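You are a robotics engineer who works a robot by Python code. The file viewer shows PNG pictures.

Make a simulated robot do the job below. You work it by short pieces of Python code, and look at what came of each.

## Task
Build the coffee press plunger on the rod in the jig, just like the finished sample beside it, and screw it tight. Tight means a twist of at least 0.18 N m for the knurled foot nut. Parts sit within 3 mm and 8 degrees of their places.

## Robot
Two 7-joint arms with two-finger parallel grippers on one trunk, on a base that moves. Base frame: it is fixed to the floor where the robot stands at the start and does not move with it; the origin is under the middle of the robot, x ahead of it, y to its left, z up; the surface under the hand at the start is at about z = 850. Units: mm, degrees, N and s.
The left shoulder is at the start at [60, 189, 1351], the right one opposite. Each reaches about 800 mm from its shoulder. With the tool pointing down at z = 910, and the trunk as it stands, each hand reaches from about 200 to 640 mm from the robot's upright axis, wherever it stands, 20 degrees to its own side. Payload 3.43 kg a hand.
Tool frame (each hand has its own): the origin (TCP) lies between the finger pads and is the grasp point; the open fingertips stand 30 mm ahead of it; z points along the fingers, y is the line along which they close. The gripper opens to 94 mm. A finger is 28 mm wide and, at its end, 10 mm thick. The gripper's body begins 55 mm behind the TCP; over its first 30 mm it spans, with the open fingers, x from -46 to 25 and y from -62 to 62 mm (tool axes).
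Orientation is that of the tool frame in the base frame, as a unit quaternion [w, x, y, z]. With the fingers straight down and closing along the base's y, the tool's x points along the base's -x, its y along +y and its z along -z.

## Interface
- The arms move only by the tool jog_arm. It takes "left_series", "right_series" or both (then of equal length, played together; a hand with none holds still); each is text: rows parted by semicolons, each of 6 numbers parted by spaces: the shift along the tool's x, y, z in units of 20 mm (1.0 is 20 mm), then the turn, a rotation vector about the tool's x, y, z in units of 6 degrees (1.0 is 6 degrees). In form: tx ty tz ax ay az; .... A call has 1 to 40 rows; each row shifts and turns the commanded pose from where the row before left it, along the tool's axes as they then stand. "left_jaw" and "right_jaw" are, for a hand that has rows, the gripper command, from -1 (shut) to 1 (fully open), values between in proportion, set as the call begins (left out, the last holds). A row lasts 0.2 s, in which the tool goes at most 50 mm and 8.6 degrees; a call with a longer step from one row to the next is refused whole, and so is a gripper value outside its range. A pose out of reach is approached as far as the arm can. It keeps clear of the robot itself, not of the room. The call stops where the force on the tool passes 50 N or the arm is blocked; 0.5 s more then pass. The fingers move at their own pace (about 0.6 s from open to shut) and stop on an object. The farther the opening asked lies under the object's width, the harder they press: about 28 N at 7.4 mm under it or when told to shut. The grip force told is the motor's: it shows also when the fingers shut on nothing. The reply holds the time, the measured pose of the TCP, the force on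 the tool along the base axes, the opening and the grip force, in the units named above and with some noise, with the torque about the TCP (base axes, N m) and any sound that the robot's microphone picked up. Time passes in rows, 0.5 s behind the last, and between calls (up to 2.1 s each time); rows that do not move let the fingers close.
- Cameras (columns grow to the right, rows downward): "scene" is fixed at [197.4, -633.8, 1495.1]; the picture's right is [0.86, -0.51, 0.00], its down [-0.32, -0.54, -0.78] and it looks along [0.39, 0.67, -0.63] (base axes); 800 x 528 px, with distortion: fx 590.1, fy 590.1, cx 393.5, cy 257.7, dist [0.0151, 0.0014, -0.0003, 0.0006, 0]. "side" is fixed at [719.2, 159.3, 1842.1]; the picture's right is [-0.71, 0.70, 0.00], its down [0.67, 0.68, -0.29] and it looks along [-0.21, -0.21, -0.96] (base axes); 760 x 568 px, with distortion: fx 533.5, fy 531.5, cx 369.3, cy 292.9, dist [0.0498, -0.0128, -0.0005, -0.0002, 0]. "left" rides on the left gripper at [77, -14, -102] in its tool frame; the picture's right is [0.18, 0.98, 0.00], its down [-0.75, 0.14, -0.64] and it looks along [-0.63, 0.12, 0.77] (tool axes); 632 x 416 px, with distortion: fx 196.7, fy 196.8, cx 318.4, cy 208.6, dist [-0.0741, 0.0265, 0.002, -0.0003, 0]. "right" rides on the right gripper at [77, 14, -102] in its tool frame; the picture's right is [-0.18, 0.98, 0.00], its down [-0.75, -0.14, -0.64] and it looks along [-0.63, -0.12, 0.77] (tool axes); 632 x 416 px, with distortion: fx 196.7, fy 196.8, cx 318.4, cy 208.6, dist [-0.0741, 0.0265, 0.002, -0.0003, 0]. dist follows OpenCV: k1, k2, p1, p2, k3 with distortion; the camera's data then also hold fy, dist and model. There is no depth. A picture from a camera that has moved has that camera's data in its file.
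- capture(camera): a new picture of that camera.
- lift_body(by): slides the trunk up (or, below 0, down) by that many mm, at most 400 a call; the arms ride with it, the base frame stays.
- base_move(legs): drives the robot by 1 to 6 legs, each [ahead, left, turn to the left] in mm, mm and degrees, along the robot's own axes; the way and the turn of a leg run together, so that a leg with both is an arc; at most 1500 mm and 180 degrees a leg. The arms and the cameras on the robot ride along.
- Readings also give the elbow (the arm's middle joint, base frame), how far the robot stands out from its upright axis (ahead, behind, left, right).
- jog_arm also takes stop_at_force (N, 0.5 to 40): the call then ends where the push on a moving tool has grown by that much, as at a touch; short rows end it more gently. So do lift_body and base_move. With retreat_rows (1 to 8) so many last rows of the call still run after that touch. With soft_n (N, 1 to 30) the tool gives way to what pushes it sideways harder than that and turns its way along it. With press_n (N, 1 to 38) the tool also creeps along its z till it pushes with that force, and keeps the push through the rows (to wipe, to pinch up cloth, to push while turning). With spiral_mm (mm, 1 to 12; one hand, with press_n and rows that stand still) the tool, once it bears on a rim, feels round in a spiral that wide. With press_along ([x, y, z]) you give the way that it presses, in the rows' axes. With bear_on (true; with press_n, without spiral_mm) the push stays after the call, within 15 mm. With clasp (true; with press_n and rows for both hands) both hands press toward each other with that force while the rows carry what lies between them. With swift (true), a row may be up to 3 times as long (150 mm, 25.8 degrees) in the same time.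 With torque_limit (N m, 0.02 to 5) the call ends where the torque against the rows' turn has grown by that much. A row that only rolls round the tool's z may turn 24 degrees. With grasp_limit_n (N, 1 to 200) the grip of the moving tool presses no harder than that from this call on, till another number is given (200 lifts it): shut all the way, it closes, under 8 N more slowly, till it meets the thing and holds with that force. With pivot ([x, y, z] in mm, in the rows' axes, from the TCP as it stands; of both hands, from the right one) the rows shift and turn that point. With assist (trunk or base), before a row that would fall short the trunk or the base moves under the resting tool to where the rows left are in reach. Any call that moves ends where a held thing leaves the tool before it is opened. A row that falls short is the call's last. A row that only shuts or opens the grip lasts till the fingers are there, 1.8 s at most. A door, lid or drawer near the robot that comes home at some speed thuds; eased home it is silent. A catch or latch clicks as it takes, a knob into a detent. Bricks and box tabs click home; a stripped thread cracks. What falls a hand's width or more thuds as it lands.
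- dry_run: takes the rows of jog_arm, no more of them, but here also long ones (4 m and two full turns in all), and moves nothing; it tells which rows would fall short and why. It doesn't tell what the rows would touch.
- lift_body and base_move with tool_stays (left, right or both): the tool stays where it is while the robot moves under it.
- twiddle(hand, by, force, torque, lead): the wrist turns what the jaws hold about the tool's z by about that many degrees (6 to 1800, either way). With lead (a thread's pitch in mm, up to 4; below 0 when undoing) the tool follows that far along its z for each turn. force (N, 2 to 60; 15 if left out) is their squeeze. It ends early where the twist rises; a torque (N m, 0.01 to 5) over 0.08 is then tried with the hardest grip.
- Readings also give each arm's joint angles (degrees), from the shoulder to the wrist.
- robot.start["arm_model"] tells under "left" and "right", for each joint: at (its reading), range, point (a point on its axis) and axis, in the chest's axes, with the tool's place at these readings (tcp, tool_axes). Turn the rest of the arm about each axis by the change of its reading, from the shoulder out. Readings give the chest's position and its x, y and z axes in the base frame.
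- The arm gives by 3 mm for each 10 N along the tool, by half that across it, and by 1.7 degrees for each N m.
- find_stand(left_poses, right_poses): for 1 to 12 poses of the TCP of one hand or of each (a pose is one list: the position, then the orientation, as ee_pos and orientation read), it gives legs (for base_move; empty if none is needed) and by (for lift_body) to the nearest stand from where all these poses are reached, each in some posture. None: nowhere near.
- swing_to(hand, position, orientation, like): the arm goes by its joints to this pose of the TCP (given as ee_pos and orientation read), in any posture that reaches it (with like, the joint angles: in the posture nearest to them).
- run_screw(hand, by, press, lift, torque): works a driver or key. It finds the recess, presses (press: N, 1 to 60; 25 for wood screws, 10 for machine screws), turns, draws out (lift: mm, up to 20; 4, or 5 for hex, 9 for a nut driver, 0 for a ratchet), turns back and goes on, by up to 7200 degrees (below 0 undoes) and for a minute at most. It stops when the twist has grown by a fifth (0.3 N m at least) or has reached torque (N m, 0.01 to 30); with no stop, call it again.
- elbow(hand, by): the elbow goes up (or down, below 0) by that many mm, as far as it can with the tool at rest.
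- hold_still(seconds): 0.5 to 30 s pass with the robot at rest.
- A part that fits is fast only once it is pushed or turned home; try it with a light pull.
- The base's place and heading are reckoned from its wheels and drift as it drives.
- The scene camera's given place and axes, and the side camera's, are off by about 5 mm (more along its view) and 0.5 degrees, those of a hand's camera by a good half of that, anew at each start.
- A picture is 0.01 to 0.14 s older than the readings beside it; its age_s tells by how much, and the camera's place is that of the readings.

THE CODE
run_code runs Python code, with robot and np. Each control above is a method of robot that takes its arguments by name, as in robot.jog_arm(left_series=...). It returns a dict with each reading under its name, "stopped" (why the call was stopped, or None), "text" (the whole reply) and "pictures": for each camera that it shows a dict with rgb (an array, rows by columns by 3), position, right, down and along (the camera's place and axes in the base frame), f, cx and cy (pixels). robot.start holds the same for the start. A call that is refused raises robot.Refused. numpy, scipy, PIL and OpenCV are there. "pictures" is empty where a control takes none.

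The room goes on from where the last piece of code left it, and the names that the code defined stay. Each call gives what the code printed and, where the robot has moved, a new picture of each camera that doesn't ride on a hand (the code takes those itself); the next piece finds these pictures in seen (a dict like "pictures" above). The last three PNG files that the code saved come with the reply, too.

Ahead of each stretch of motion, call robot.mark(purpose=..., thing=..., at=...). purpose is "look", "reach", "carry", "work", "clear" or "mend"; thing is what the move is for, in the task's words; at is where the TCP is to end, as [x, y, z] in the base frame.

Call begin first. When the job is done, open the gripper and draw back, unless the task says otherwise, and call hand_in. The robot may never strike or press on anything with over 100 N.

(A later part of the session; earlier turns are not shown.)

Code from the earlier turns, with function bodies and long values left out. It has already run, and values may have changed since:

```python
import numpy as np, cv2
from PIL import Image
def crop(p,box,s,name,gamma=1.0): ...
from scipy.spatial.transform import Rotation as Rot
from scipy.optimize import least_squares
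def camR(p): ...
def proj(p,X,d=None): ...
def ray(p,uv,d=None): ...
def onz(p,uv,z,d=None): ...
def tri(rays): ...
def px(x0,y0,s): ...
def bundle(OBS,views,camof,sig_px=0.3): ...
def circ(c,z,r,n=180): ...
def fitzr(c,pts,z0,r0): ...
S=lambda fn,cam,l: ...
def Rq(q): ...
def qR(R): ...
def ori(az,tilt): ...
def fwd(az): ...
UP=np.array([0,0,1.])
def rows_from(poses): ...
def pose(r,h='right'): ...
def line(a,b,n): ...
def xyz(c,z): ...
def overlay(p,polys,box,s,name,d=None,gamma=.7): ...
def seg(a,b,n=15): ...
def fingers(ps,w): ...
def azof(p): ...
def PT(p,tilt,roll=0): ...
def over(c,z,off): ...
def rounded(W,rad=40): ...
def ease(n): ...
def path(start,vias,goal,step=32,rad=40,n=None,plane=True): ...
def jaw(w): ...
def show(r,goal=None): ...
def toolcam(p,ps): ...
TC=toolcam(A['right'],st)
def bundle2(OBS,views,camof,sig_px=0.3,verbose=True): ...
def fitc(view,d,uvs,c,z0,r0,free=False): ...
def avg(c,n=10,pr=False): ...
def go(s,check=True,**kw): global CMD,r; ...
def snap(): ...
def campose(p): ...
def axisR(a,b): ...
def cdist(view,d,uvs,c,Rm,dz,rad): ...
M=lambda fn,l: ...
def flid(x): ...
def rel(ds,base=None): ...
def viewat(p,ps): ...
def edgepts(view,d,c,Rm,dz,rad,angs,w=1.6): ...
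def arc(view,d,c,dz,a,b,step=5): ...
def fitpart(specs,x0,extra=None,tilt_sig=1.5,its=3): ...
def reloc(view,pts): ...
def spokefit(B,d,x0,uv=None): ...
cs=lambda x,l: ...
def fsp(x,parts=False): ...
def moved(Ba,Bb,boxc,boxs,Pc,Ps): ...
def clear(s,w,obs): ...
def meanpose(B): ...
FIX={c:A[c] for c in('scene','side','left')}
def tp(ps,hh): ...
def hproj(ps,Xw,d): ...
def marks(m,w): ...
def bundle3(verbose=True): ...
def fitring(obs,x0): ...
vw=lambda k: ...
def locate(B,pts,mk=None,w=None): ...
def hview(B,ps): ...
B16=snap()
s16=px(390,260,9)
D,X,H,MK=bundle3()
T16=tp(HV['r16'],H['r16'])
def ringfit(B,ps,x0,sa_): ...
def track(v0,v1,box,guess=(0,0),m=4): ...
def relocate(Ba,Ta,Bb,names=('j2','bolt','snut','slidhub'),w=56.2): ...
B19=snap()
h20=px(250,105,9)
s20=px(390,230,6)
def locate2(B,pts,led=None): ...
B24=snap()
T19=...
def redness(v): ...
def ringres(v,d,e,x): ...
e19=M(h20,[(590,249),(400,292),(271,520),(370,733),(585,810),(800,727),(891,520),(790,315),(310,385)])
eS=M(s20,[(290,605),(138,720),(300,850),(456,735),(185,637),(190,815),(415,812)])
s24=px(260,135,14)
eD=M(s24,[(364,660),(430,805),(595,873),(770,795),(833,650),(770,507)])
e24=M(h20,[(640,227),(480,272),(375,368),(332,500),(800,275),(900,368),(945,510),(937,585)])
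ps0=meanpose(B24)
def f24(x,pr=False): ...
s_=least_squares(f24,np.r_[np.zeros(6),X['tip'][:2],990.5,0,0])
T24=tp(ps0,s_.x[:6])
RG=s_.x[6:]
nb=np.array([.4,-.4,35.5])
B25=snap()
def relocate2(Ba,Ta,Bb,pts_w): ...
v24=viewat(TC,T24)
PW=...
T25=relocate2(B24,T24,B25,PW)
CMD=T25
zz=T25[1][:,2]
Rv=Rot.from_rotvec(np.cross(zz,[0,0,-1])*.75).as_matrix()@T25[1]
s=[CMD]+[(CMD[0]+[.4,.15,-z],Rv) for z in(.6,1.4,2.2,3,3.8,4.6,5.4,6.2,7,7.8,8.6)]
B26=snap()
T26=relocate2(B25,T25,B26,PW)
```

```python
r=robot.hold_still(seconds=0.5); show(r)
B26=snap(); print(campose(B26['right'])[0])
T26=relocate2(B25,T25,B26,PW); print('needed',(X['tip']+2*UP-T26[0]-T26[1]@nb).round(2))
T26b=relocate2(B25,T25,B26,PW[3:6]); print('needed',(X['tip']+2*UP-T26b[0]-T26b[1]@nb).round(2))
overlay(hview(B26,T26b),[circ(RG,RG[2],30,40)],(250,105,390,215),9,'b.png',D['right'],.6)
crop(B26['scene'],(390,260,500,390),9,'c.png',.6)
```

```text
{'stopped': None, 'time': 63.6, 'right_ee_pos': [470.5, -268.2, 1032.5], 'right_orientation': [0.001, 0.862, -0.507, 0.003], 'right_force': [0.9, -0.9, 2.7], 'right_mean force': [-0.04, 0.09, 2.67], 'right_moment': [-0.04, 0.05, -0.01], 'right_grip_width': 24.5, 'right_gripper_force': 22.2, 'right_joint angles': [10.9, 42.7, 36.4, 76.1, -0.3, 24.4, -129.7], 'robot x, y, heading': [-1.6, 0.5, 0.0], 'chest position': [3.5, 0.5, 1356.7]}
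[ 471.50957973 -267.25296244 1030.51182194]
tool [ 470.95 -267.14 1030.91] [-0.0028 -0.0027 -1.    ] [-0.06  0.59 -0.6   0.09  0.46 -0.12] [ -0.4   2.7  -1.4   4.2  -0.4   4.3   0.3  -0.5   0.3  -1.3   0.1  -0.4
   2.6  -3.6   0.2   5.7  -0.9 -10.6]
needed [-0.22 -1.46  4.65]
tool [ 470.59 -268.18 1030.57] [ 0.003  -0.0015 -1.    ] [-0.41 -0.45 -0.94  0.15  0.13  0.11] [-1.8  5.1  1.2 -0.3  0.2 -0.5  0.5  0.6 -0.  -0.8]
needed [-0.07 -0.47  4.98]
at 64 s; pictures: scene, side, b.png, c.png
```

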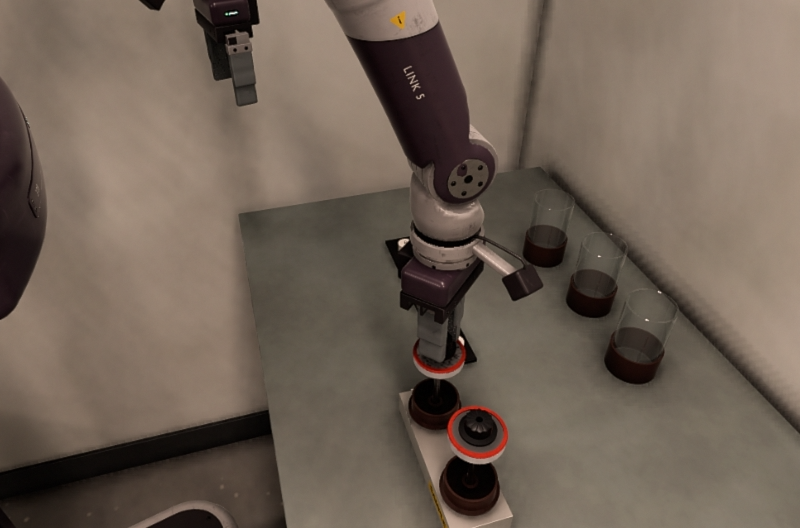

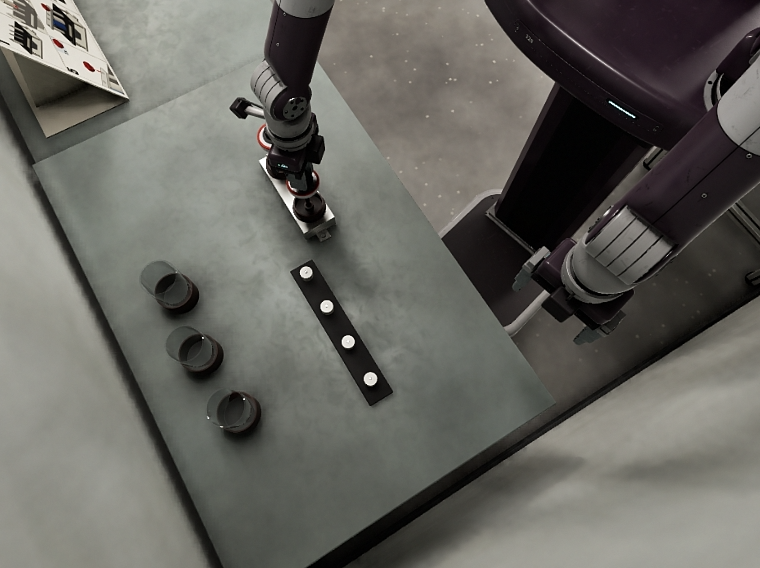

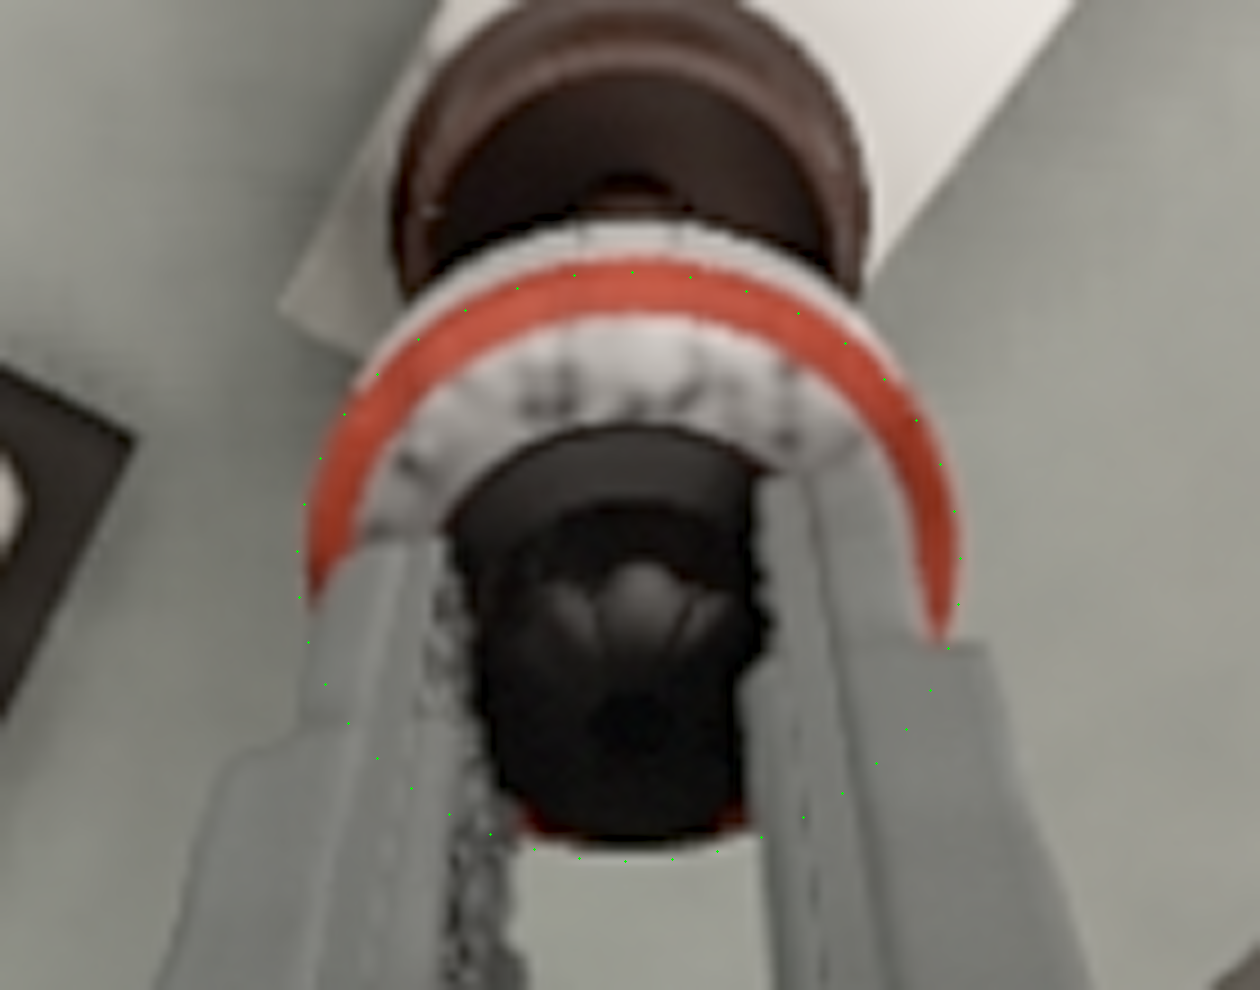

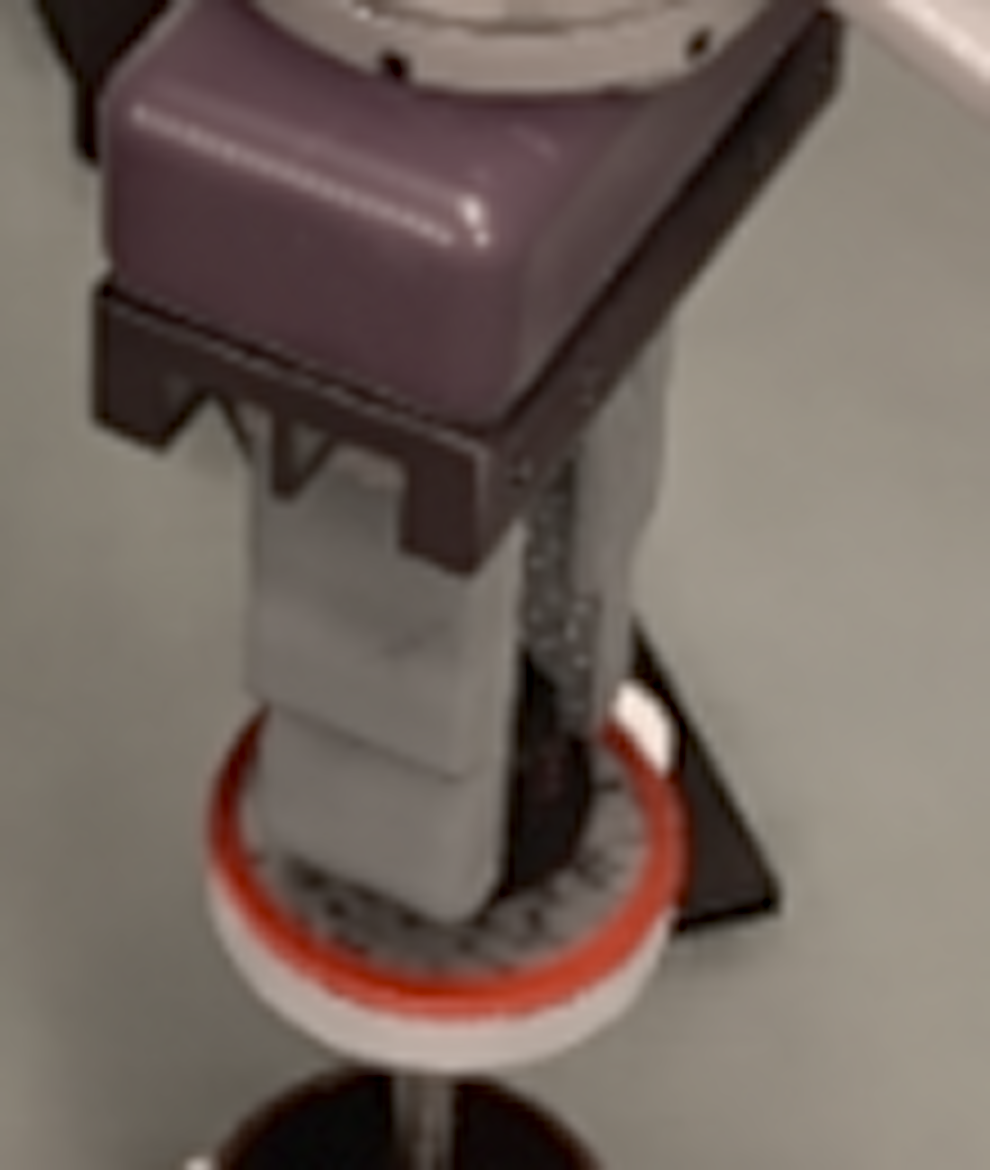

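```python
for nm,cam,box in [('ring bottom','scene',(425,368,455,382)),('ring left','scene',(410,350,420,372)),('ring right','scene',(459,348,470,370)),('lid','scene',(406,395,445,432)),('rod','scene',(430,382,445,395)),
   ('ring bottom','side',(292,193,312,201)),('ring right','side',(315,174,322,190)),('lid','side',(296,204,325,224))]:
    print(nm,cam,track(B24[cam],B25[cam],box).round(2),track(B25[cam],B26[cam],box).round(2))
def pair(Bs,cam,box,s,name,g=.7):
    ims=[cv2.resize(B[cam]['rgbf'][box[1]:box[3],box[0]:box[2]].astype(np.float32),None,fx=s,fy=s,interpolation=cv2.INTER_CUBIC) for B in Bs]
    Image.fromarray((255*(np.clip(np.hstack(ims),0,255)/255)**g).astype(np.uint8)).save(name)
pair([B25,B26],'side',(278,155,333,230),13,'a.png'); pair([B25,B26],'scene',(402,315,477,435),9,'b.png'); pair([B25,B26],'right',(270,90,370,210),7,'c.png')
for dd in np.eye(3): print(dd,[(proj(FIX[c],RG[:3]+dd,D[c])-proj(FIX[c],RG[:3],D[c])).round(2) for c in('scene','side')])
```

```text
ring bottom scene [0.01 0.01] [0.23 1.62]
ring left scene [0.02 0.08] [-0.1   1.14]
ring right scene [-0.   -0.01] [0.1  0.67]
lid scene [-0.01 -0.02] [-0.12  0.33]
rod scene [ 0.   -0.01] [-0.19  0.55]
ring bottom side [-0. -0.] [ 0.02 -0.99]
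ring right side [-0.08 -0.12] [-0.31 -0.91]
lid side [0.01 0.  ] [-0.06 -0.22]
[1. 0. 0.] [array([[ 0.74, -0.33]]), array([[-0.41,  0.35]])]
[0. 1. 0.] [array([[-0.49, -0.57]]), array([[0.38, 0.36]])]
[0. 0. 1.] [array([[ 0.04, -0.6 ]]), array([[-0.07, -0.28]])]
at 64 s; pictures: a.png, b.png, c.png
```

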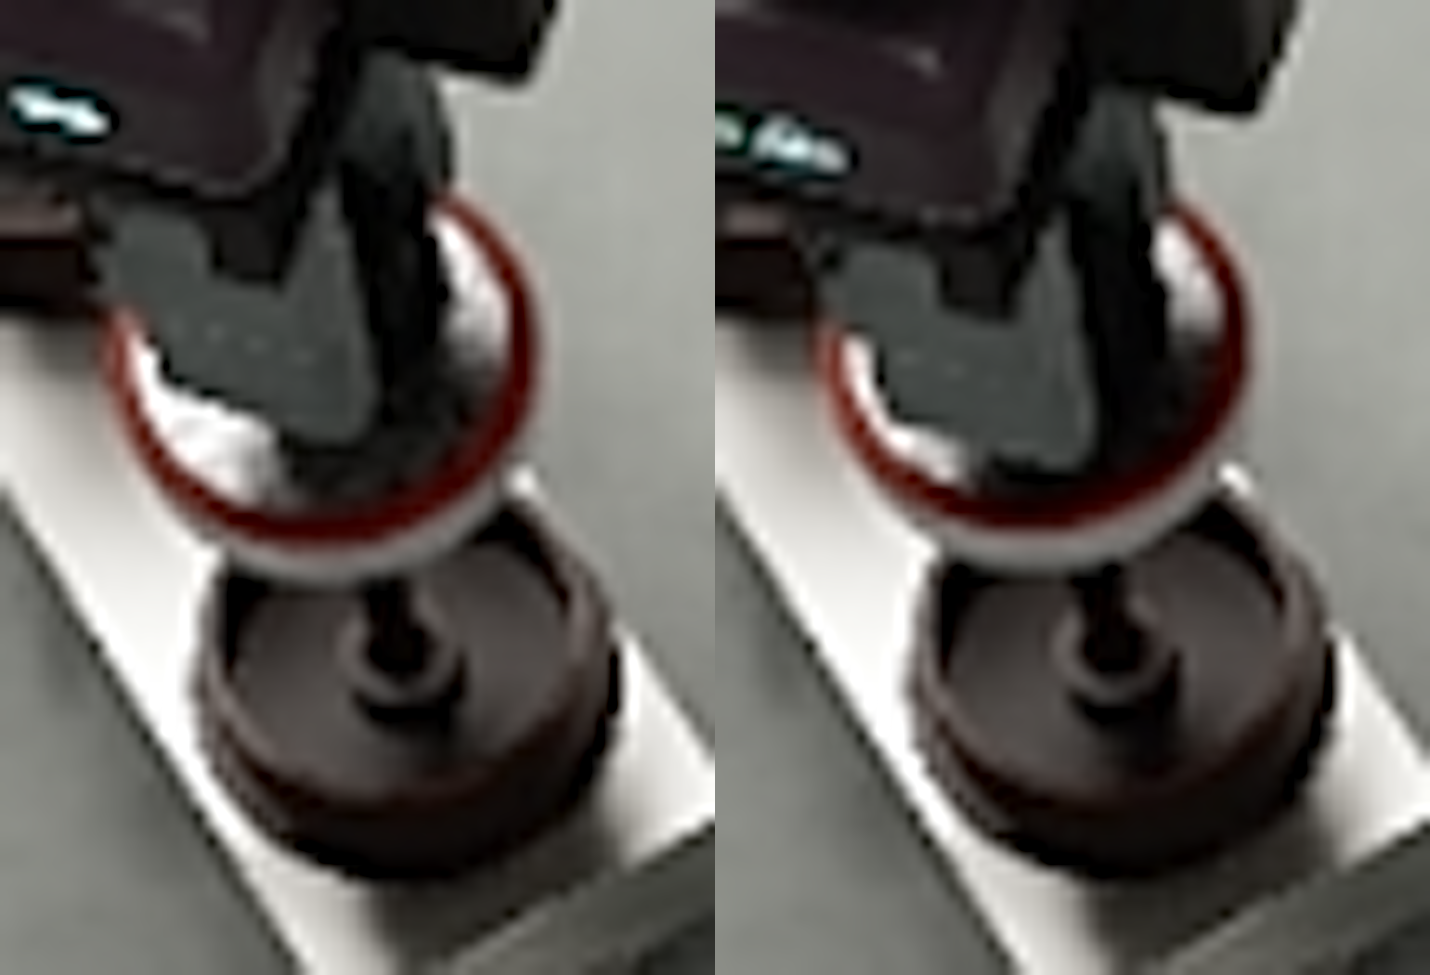

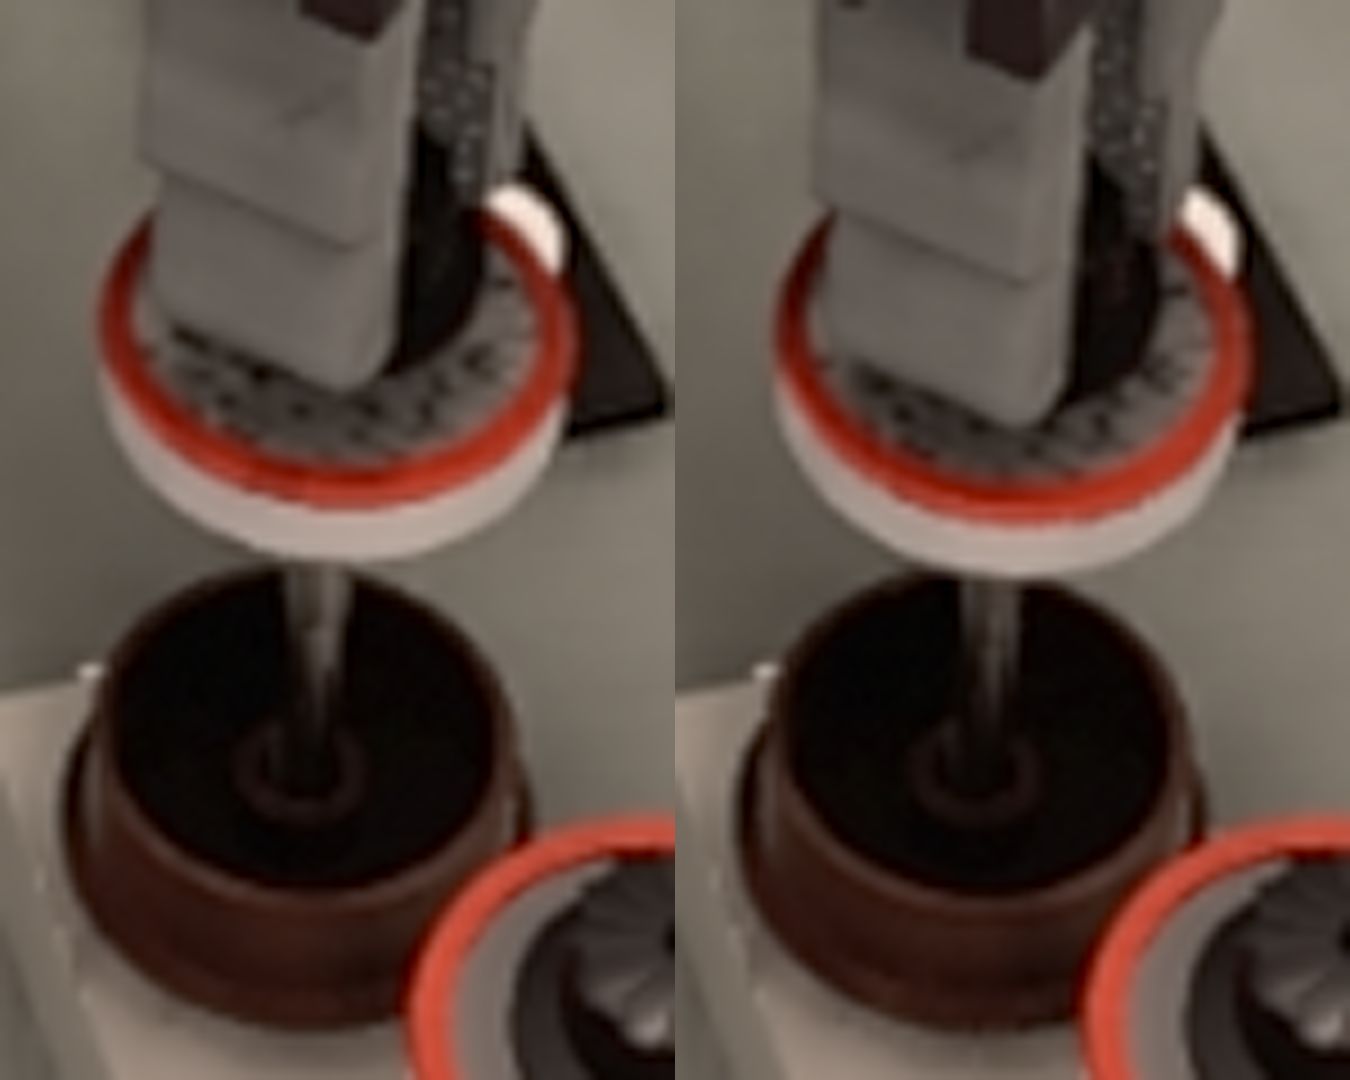

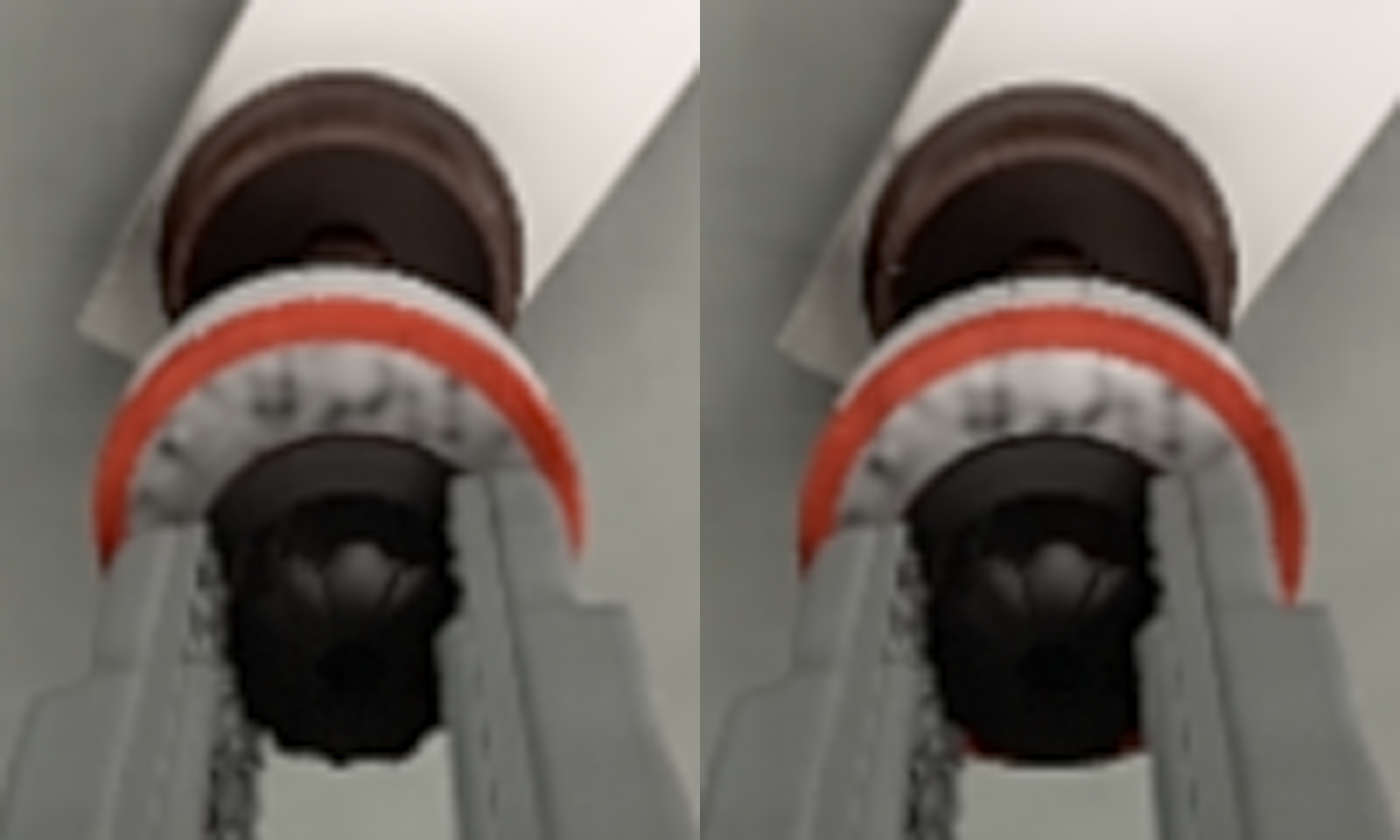

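```python
robot.mark(purpose='work',thing='knurled foot nut',at=xyz(X['tip'],1028).round(1).tolist())
rolls=[6,12,18,20,20,20,20,20,16,8]
r=robot.jog_arm(right_series='; '.join(f'0 0 0 0 0 {a/6:.4f}' for a in rolls),press_n=4,torque_limit=.12); show(r)
B27=snap(); ps=meanpose(B27); print(campose(B27['right'])[0],ps[1][:,2])
overlay(hview(B27,ps),[circ(X['tip'],990.8,30,40)]+[[X[n]] for n in('j1','j2','j3','bolt','snut','slidhub')],(150,70,430,290),5,'a.png',D['right'],.6)
overlay(B27['scene'],[marks(MK,24.5)[:1]@ps[1].T+ps[0],circ(X['tip'],990.8,30,40)],(390,260,500,390),9,'c.png',D['scene'],.6)
```

```text
{'stopped': None, 'time': 66.0, 'right_ee_pos': [470.9, -268.2, 1032.1], 'right_orientation': [0.001, 0.351, 0.936, 0.0], 'right_force': [0.9, 0.3, 3.4], 'right_moment': [0.09, -0.06, 0.04], 'right_grip_width': 24.5, 'right_gripper_force': 22.1, 'right_joint angles': [11.0, 43.0, 36.2, 75.9, 0.1, 24.7, 30.0], 'robot x, y, heading': [-1.6, 0.5, 0.0], 'chest position': [3.6, 0.6, 1356.7]}
["right joints allow a turn about the tool's z of: [140.0, -200.0]"]
[ 470.4743224  -270.18462534 1031.40170842] [ 2.54570349e-03 -4.10701882e-04 -9.99996675e-01]
at 66 s; pictures: scene, side, a.png, c.png
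```

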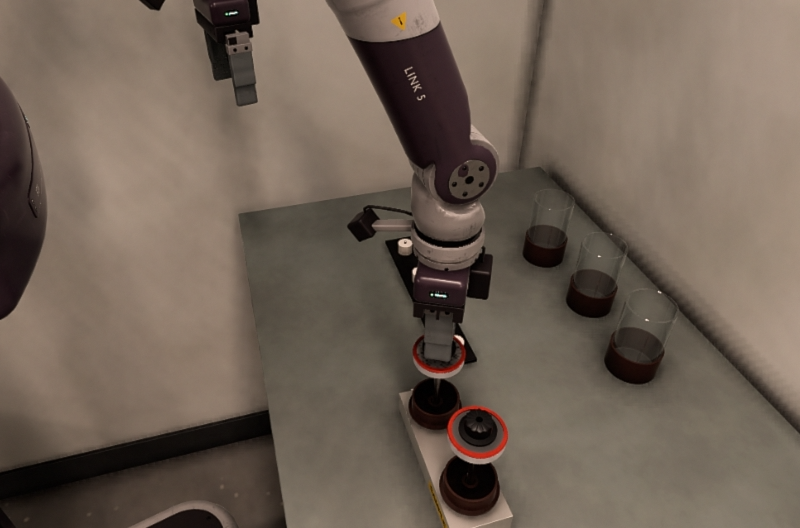

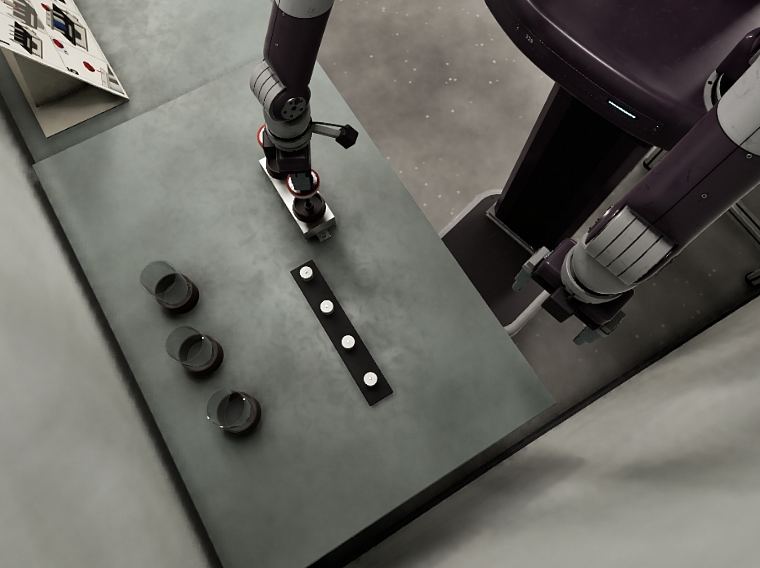

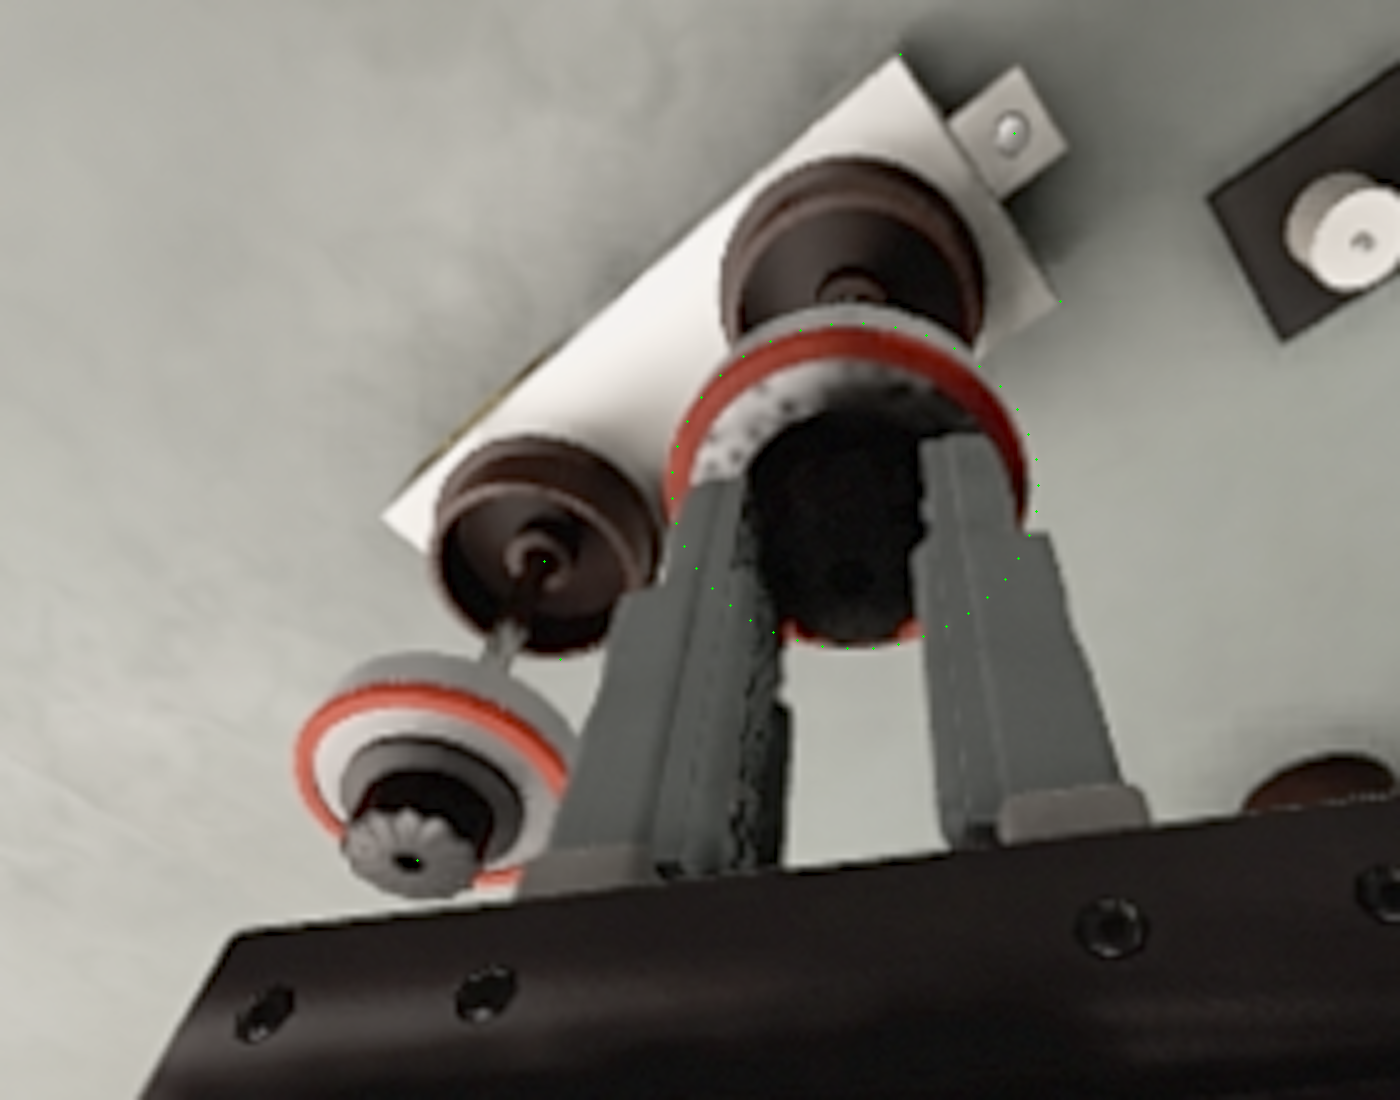

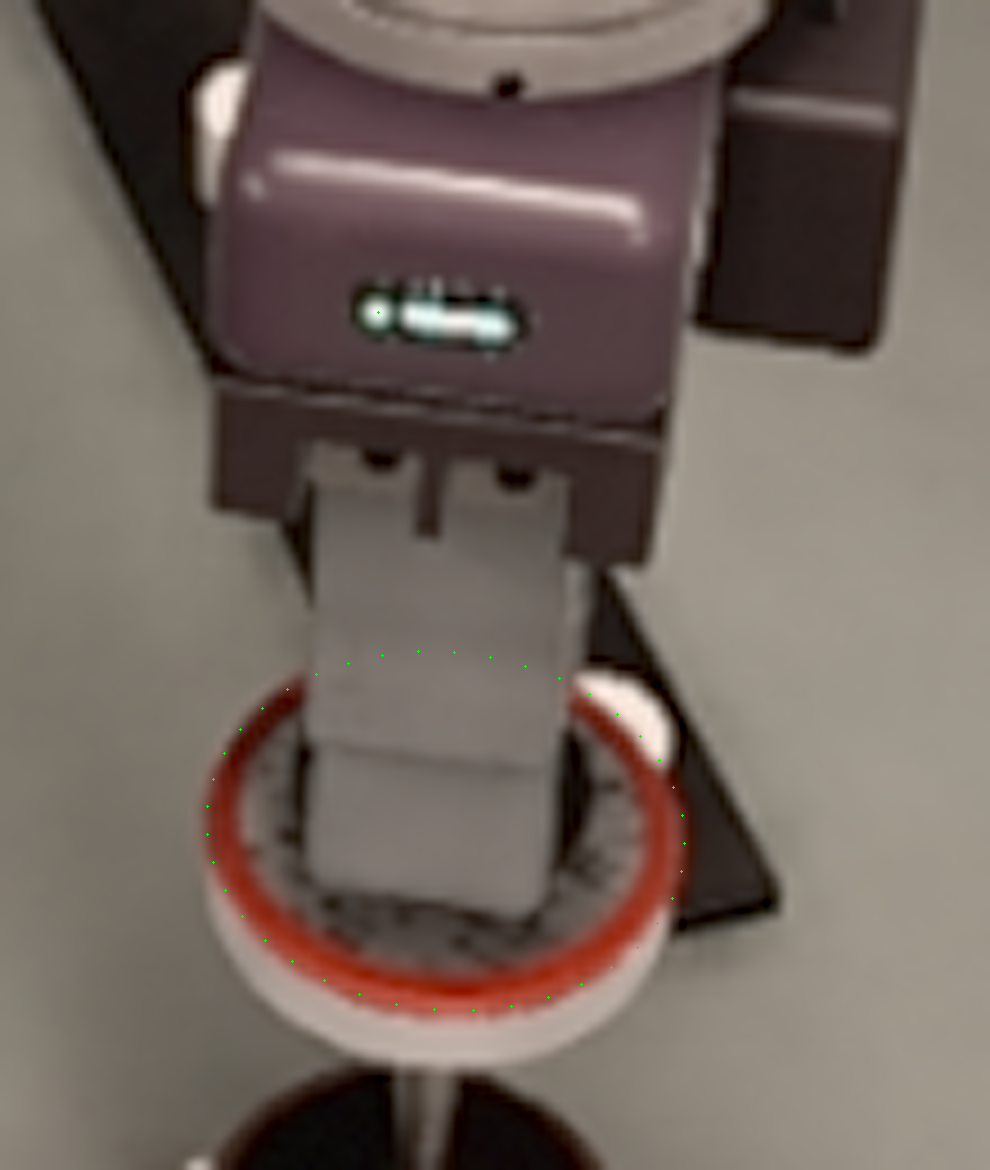

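```python
h27=px(150,70,5)
T27=locate2(B27,[(X['snut'],h27(409,860)),(X['j2'],h27(898,54)),(X['bolt'],h27(1010,133)),(X['j1'],h27(1059,302)),(X['slidhub'],h27(539,560))],s16(378,313))
r=robot.jog_arm(right_series='0 0 0 0 0 2',grasp_limit_n=200)
r=robot.twiddle(hand='right',by=540,force=15,torque=0.25,lead=1.0); print(r['text'])
B28=snap(); ps=meanpose(B28); print(campose(B28['right'])[0],ps[1][:,2])
overlay(hview(B28,ps),[circ(X['tip'],990.8,30,40),[xyz(X['tip'],1009.7)]]+[[X[n]] for n in('j1','j2','j3','bolt','snut','slidhub')],(150,70,430,290),5,'a.png',D['right'],.5)
overlay(B28['scene'],[marks(MK,24.5)[:1]@ps[1].T+ps[0],circ(X['tip'],990.8,30,40)],(390,260,500,390),9,'c.png',D['scene'],.6)
```

```text
tool [ 471.14 -268.68 1031.19] [ 0.46  0.52 -0.56 -0.05 -0.1   0.26] [ 0.3  0.2 -0.1 -0.1  0.3 -0.  -0.3 -0.   0.1  0.1  0.1 -0.1] z axis [ 0.0043 -0.0013 -1.    ]
time: 89.6
left_ee_pos: [410.9, 188.3, 1174.3]
left_orientation: [0.0, 0.0, 1.0, 0.0]
left_force: [-0.4, 0.3, 0.6]
left_mean force: [-0.36, 0.01, -0.5]
left_moment: [0.02, 0.0, -0.02]
left_grip_width: 94.1
left_gripper_force: 0.1
left_joint angles: [-0.1, 20.5, 21.3, 109.2, 0.0, 28.9, 0.0]
left_elbow: [245.6, 190.8, 1598.9]
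right_ee_pos: [470.4, -268.6, 1029.6]
right_orientation: [0.0, 0.446, 0.895, 0.002]
right_force: [-0.3, -0.1, 0.4]
right_mean force: [-0.34, 0.36, -0.24]
right_moment: [0.0, 0.02, 0.0]
right_grip_width: 39.0
right_gripper_force: 0.1
right_joint angles: [11.1, 43.3, 35.8, 76.2, 0.4, 24.6, 41.5]
right_elbow: [325.0, -241.5, 1469.5]
trunk travel left (down, up): [-928.0, 62.0]
robot x, y, heading: [-1.6, 0.5, 0.0]
stands out: [524.0, 230.0, 254.0, 318.0]
chest position: [3.9, 0.2, 1356.7]
chest axes: [[1.0, 0.0, -0.002], [0.0, 1.0, 0.0003], [0.002, -0.0003, 1.0]]
fingers rolled: 540.0
strokes: 5
[ 469.81571916 -268.42676637 1030.5340902 ] [ 0.00111127  0.00334342 -0.99999379]
at 90 s; pictures: scene, side, a.png, c.png
```

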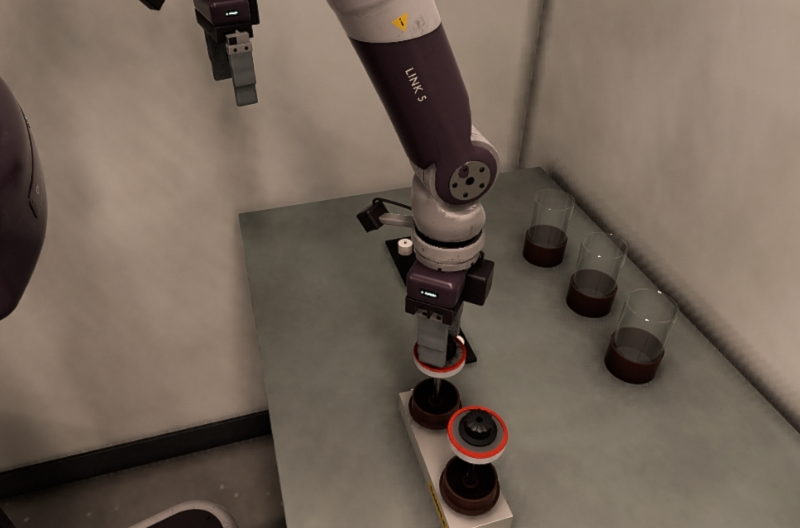

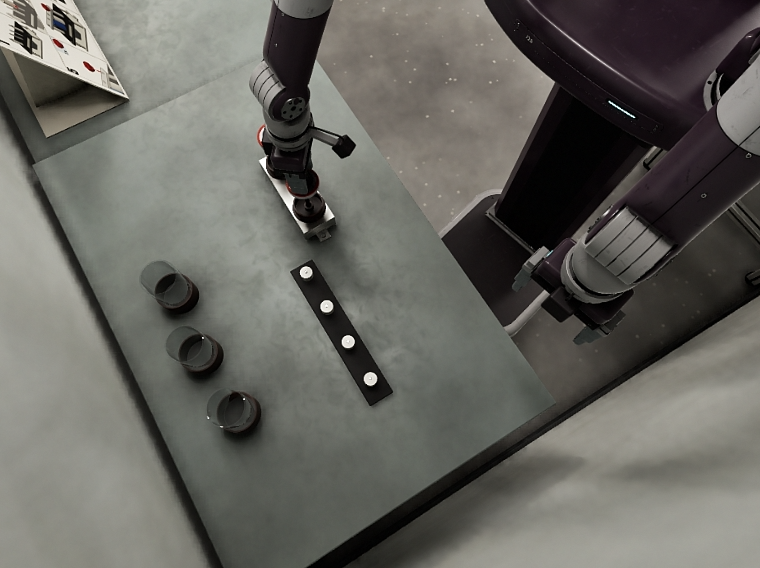

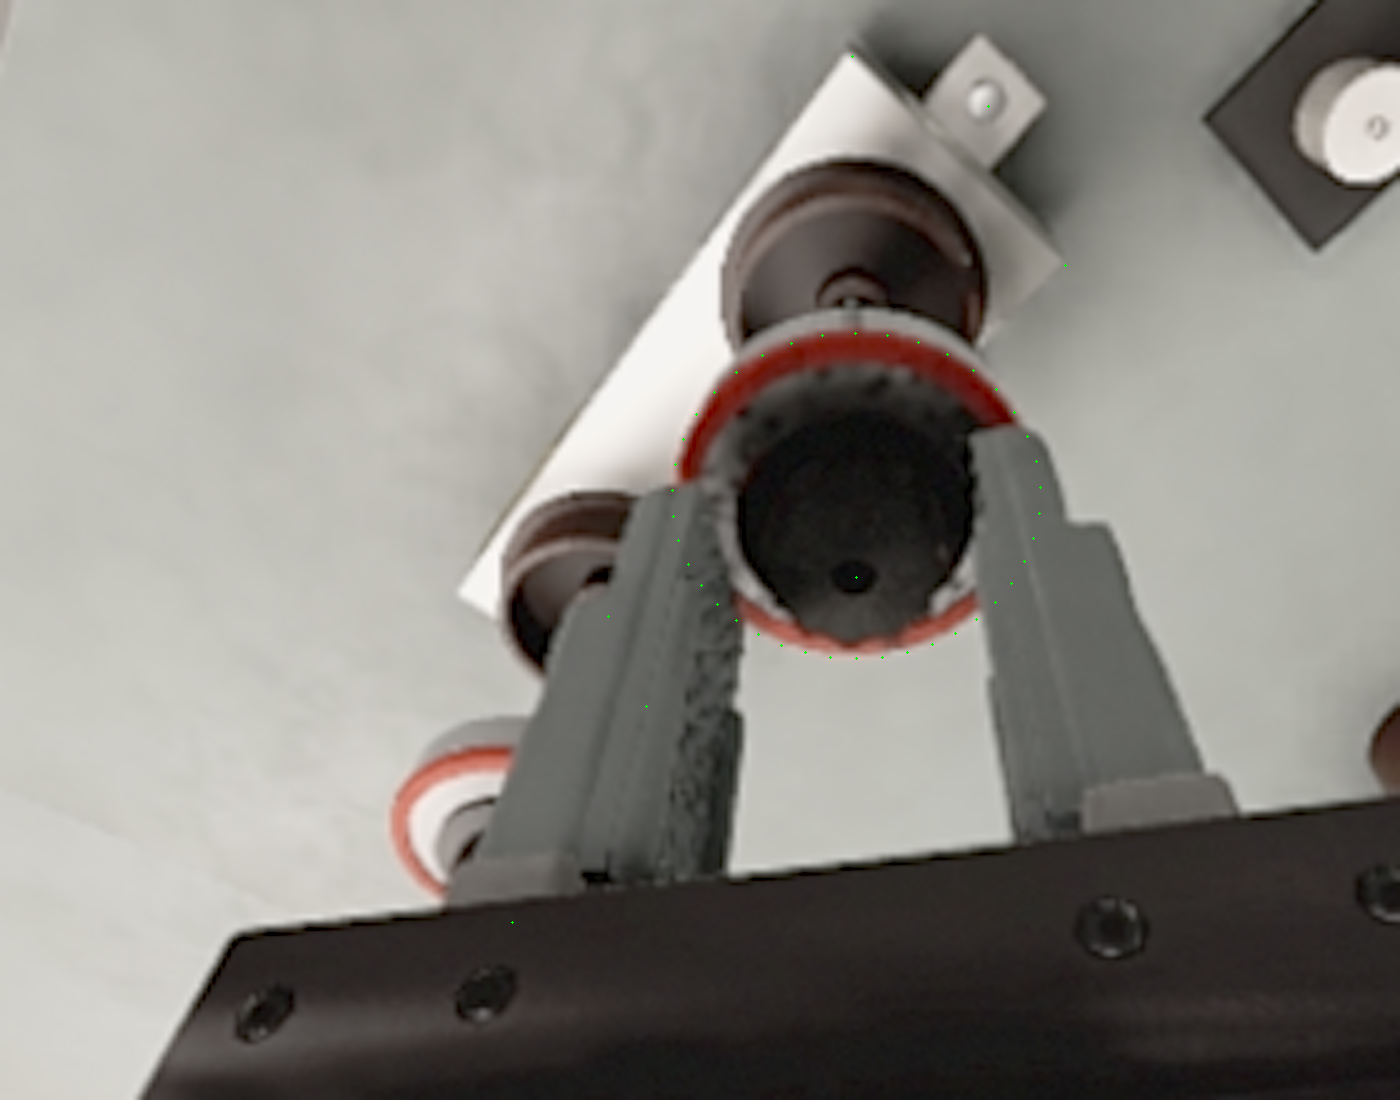

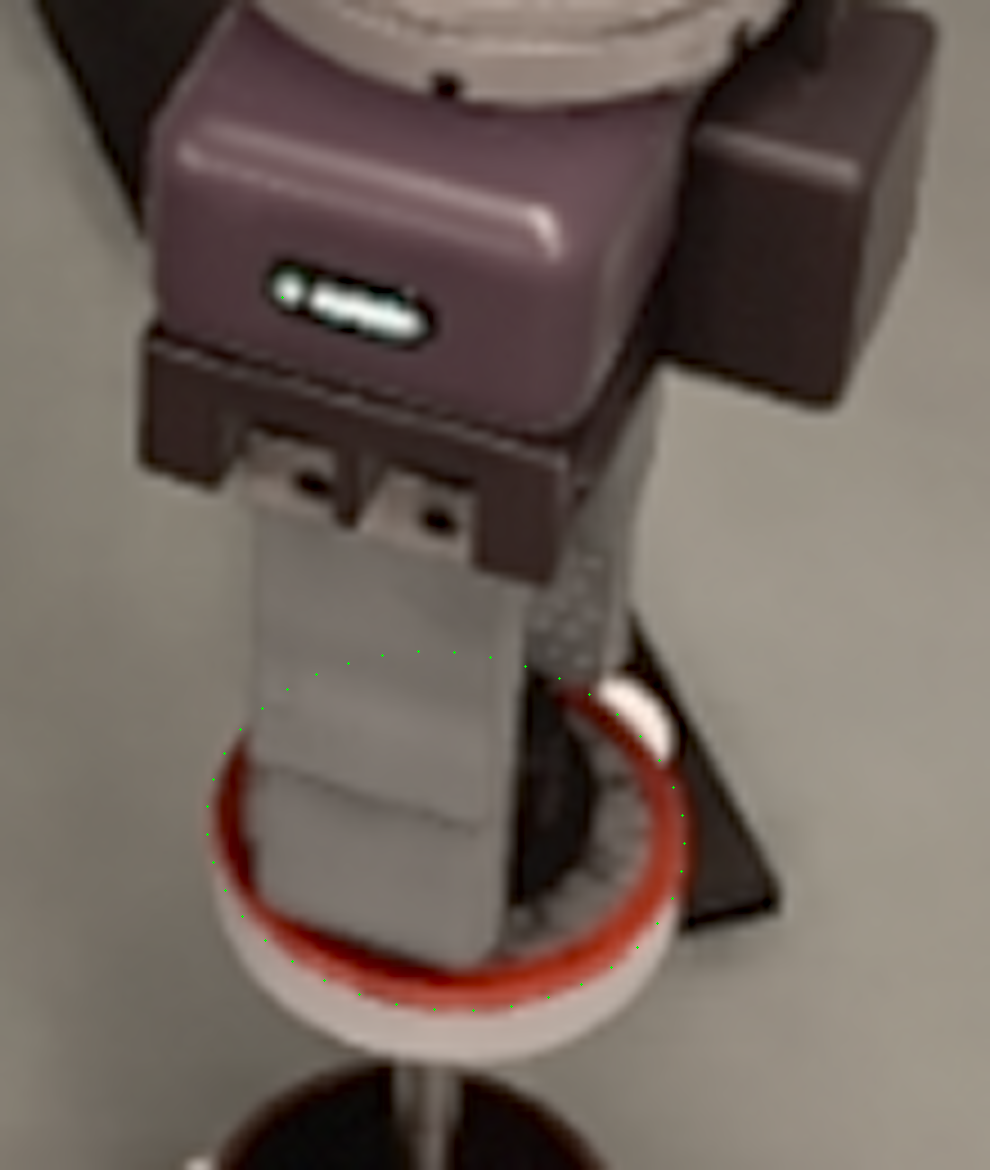

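```python
r=robot.twiddle(hand='right',by=900,force=15,torque=0.26,lead=1.0); show(r); print({k:v for k,v in r.items() if not k.startswith(('left','right','text','pictures','chest'))})
B29=snap(); ps=meanpose(B29); print(campose(B29['right'])[0],ps[1][:,2])
overlay(hview(B29,ps),[circ(X['tip'],990.8,30,40),[xyz(X['tip'],1009.7)]]+[[X[n]] for n in('j1','j2','j3','bolt','snut','slidhub')],(150,70,430,290),5,'a.png',D['right'],.5)
overlay(B29['scene'],[marks(MK,24.5)[:1]@ps[1].T+ps[0],circ(X['tip'],990.8,30,40)],(390,260,500,390),9,'c.png',D['scene'],.6)
```

```text
{'stopped': 'the twist at the wrist rose to the torque asked for', 'time': 125.8, 'right_ee_pos': [472.3, -269.3, 1030.4], 'right_orientation': [0.004, 0.229, 0.973, -0.001], 'right_force': [0.1, -0.1, 0.2], 'right_mean force': [-0.4, 0.31, -0.13], 'right_moment': [-0.02, 0.03, 0.0], 'right_grip_width': 39.4, 'right_gripper_force': 0.2, 'right_joint angles': [11.1, 44.0, 34.2, 77.5, -0.2, 23.6, 15.7], 'robot x, y, heading': [-1.6, 0.5, 0.0], 'chest position': [3.8, 0.3, 1356.7]}
['fingers rolled: 751.0', 'strokes: 7', 'stopped: the twist at the wrist rose to the torque asked for']
{'stopped': 'the twist at the wrist rose to the torque asked for', 'time': 125.8, 'trunk travel left (down, up)': [-928.0, 62.0], 'robot x, y, heading': [-1.6, 0.5, 0.0], 'stands out': [520.0, 230.0, 254.0, 324.0], 'fingers rolled': 751.0, 'strokes': 7}
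[ 471.64051352 -271.03716837 1030.88763162] [ 0.00769381 -0.00336969 -0.99996472]
at 126 s; pictures: scene, side, a.png, c.png
```

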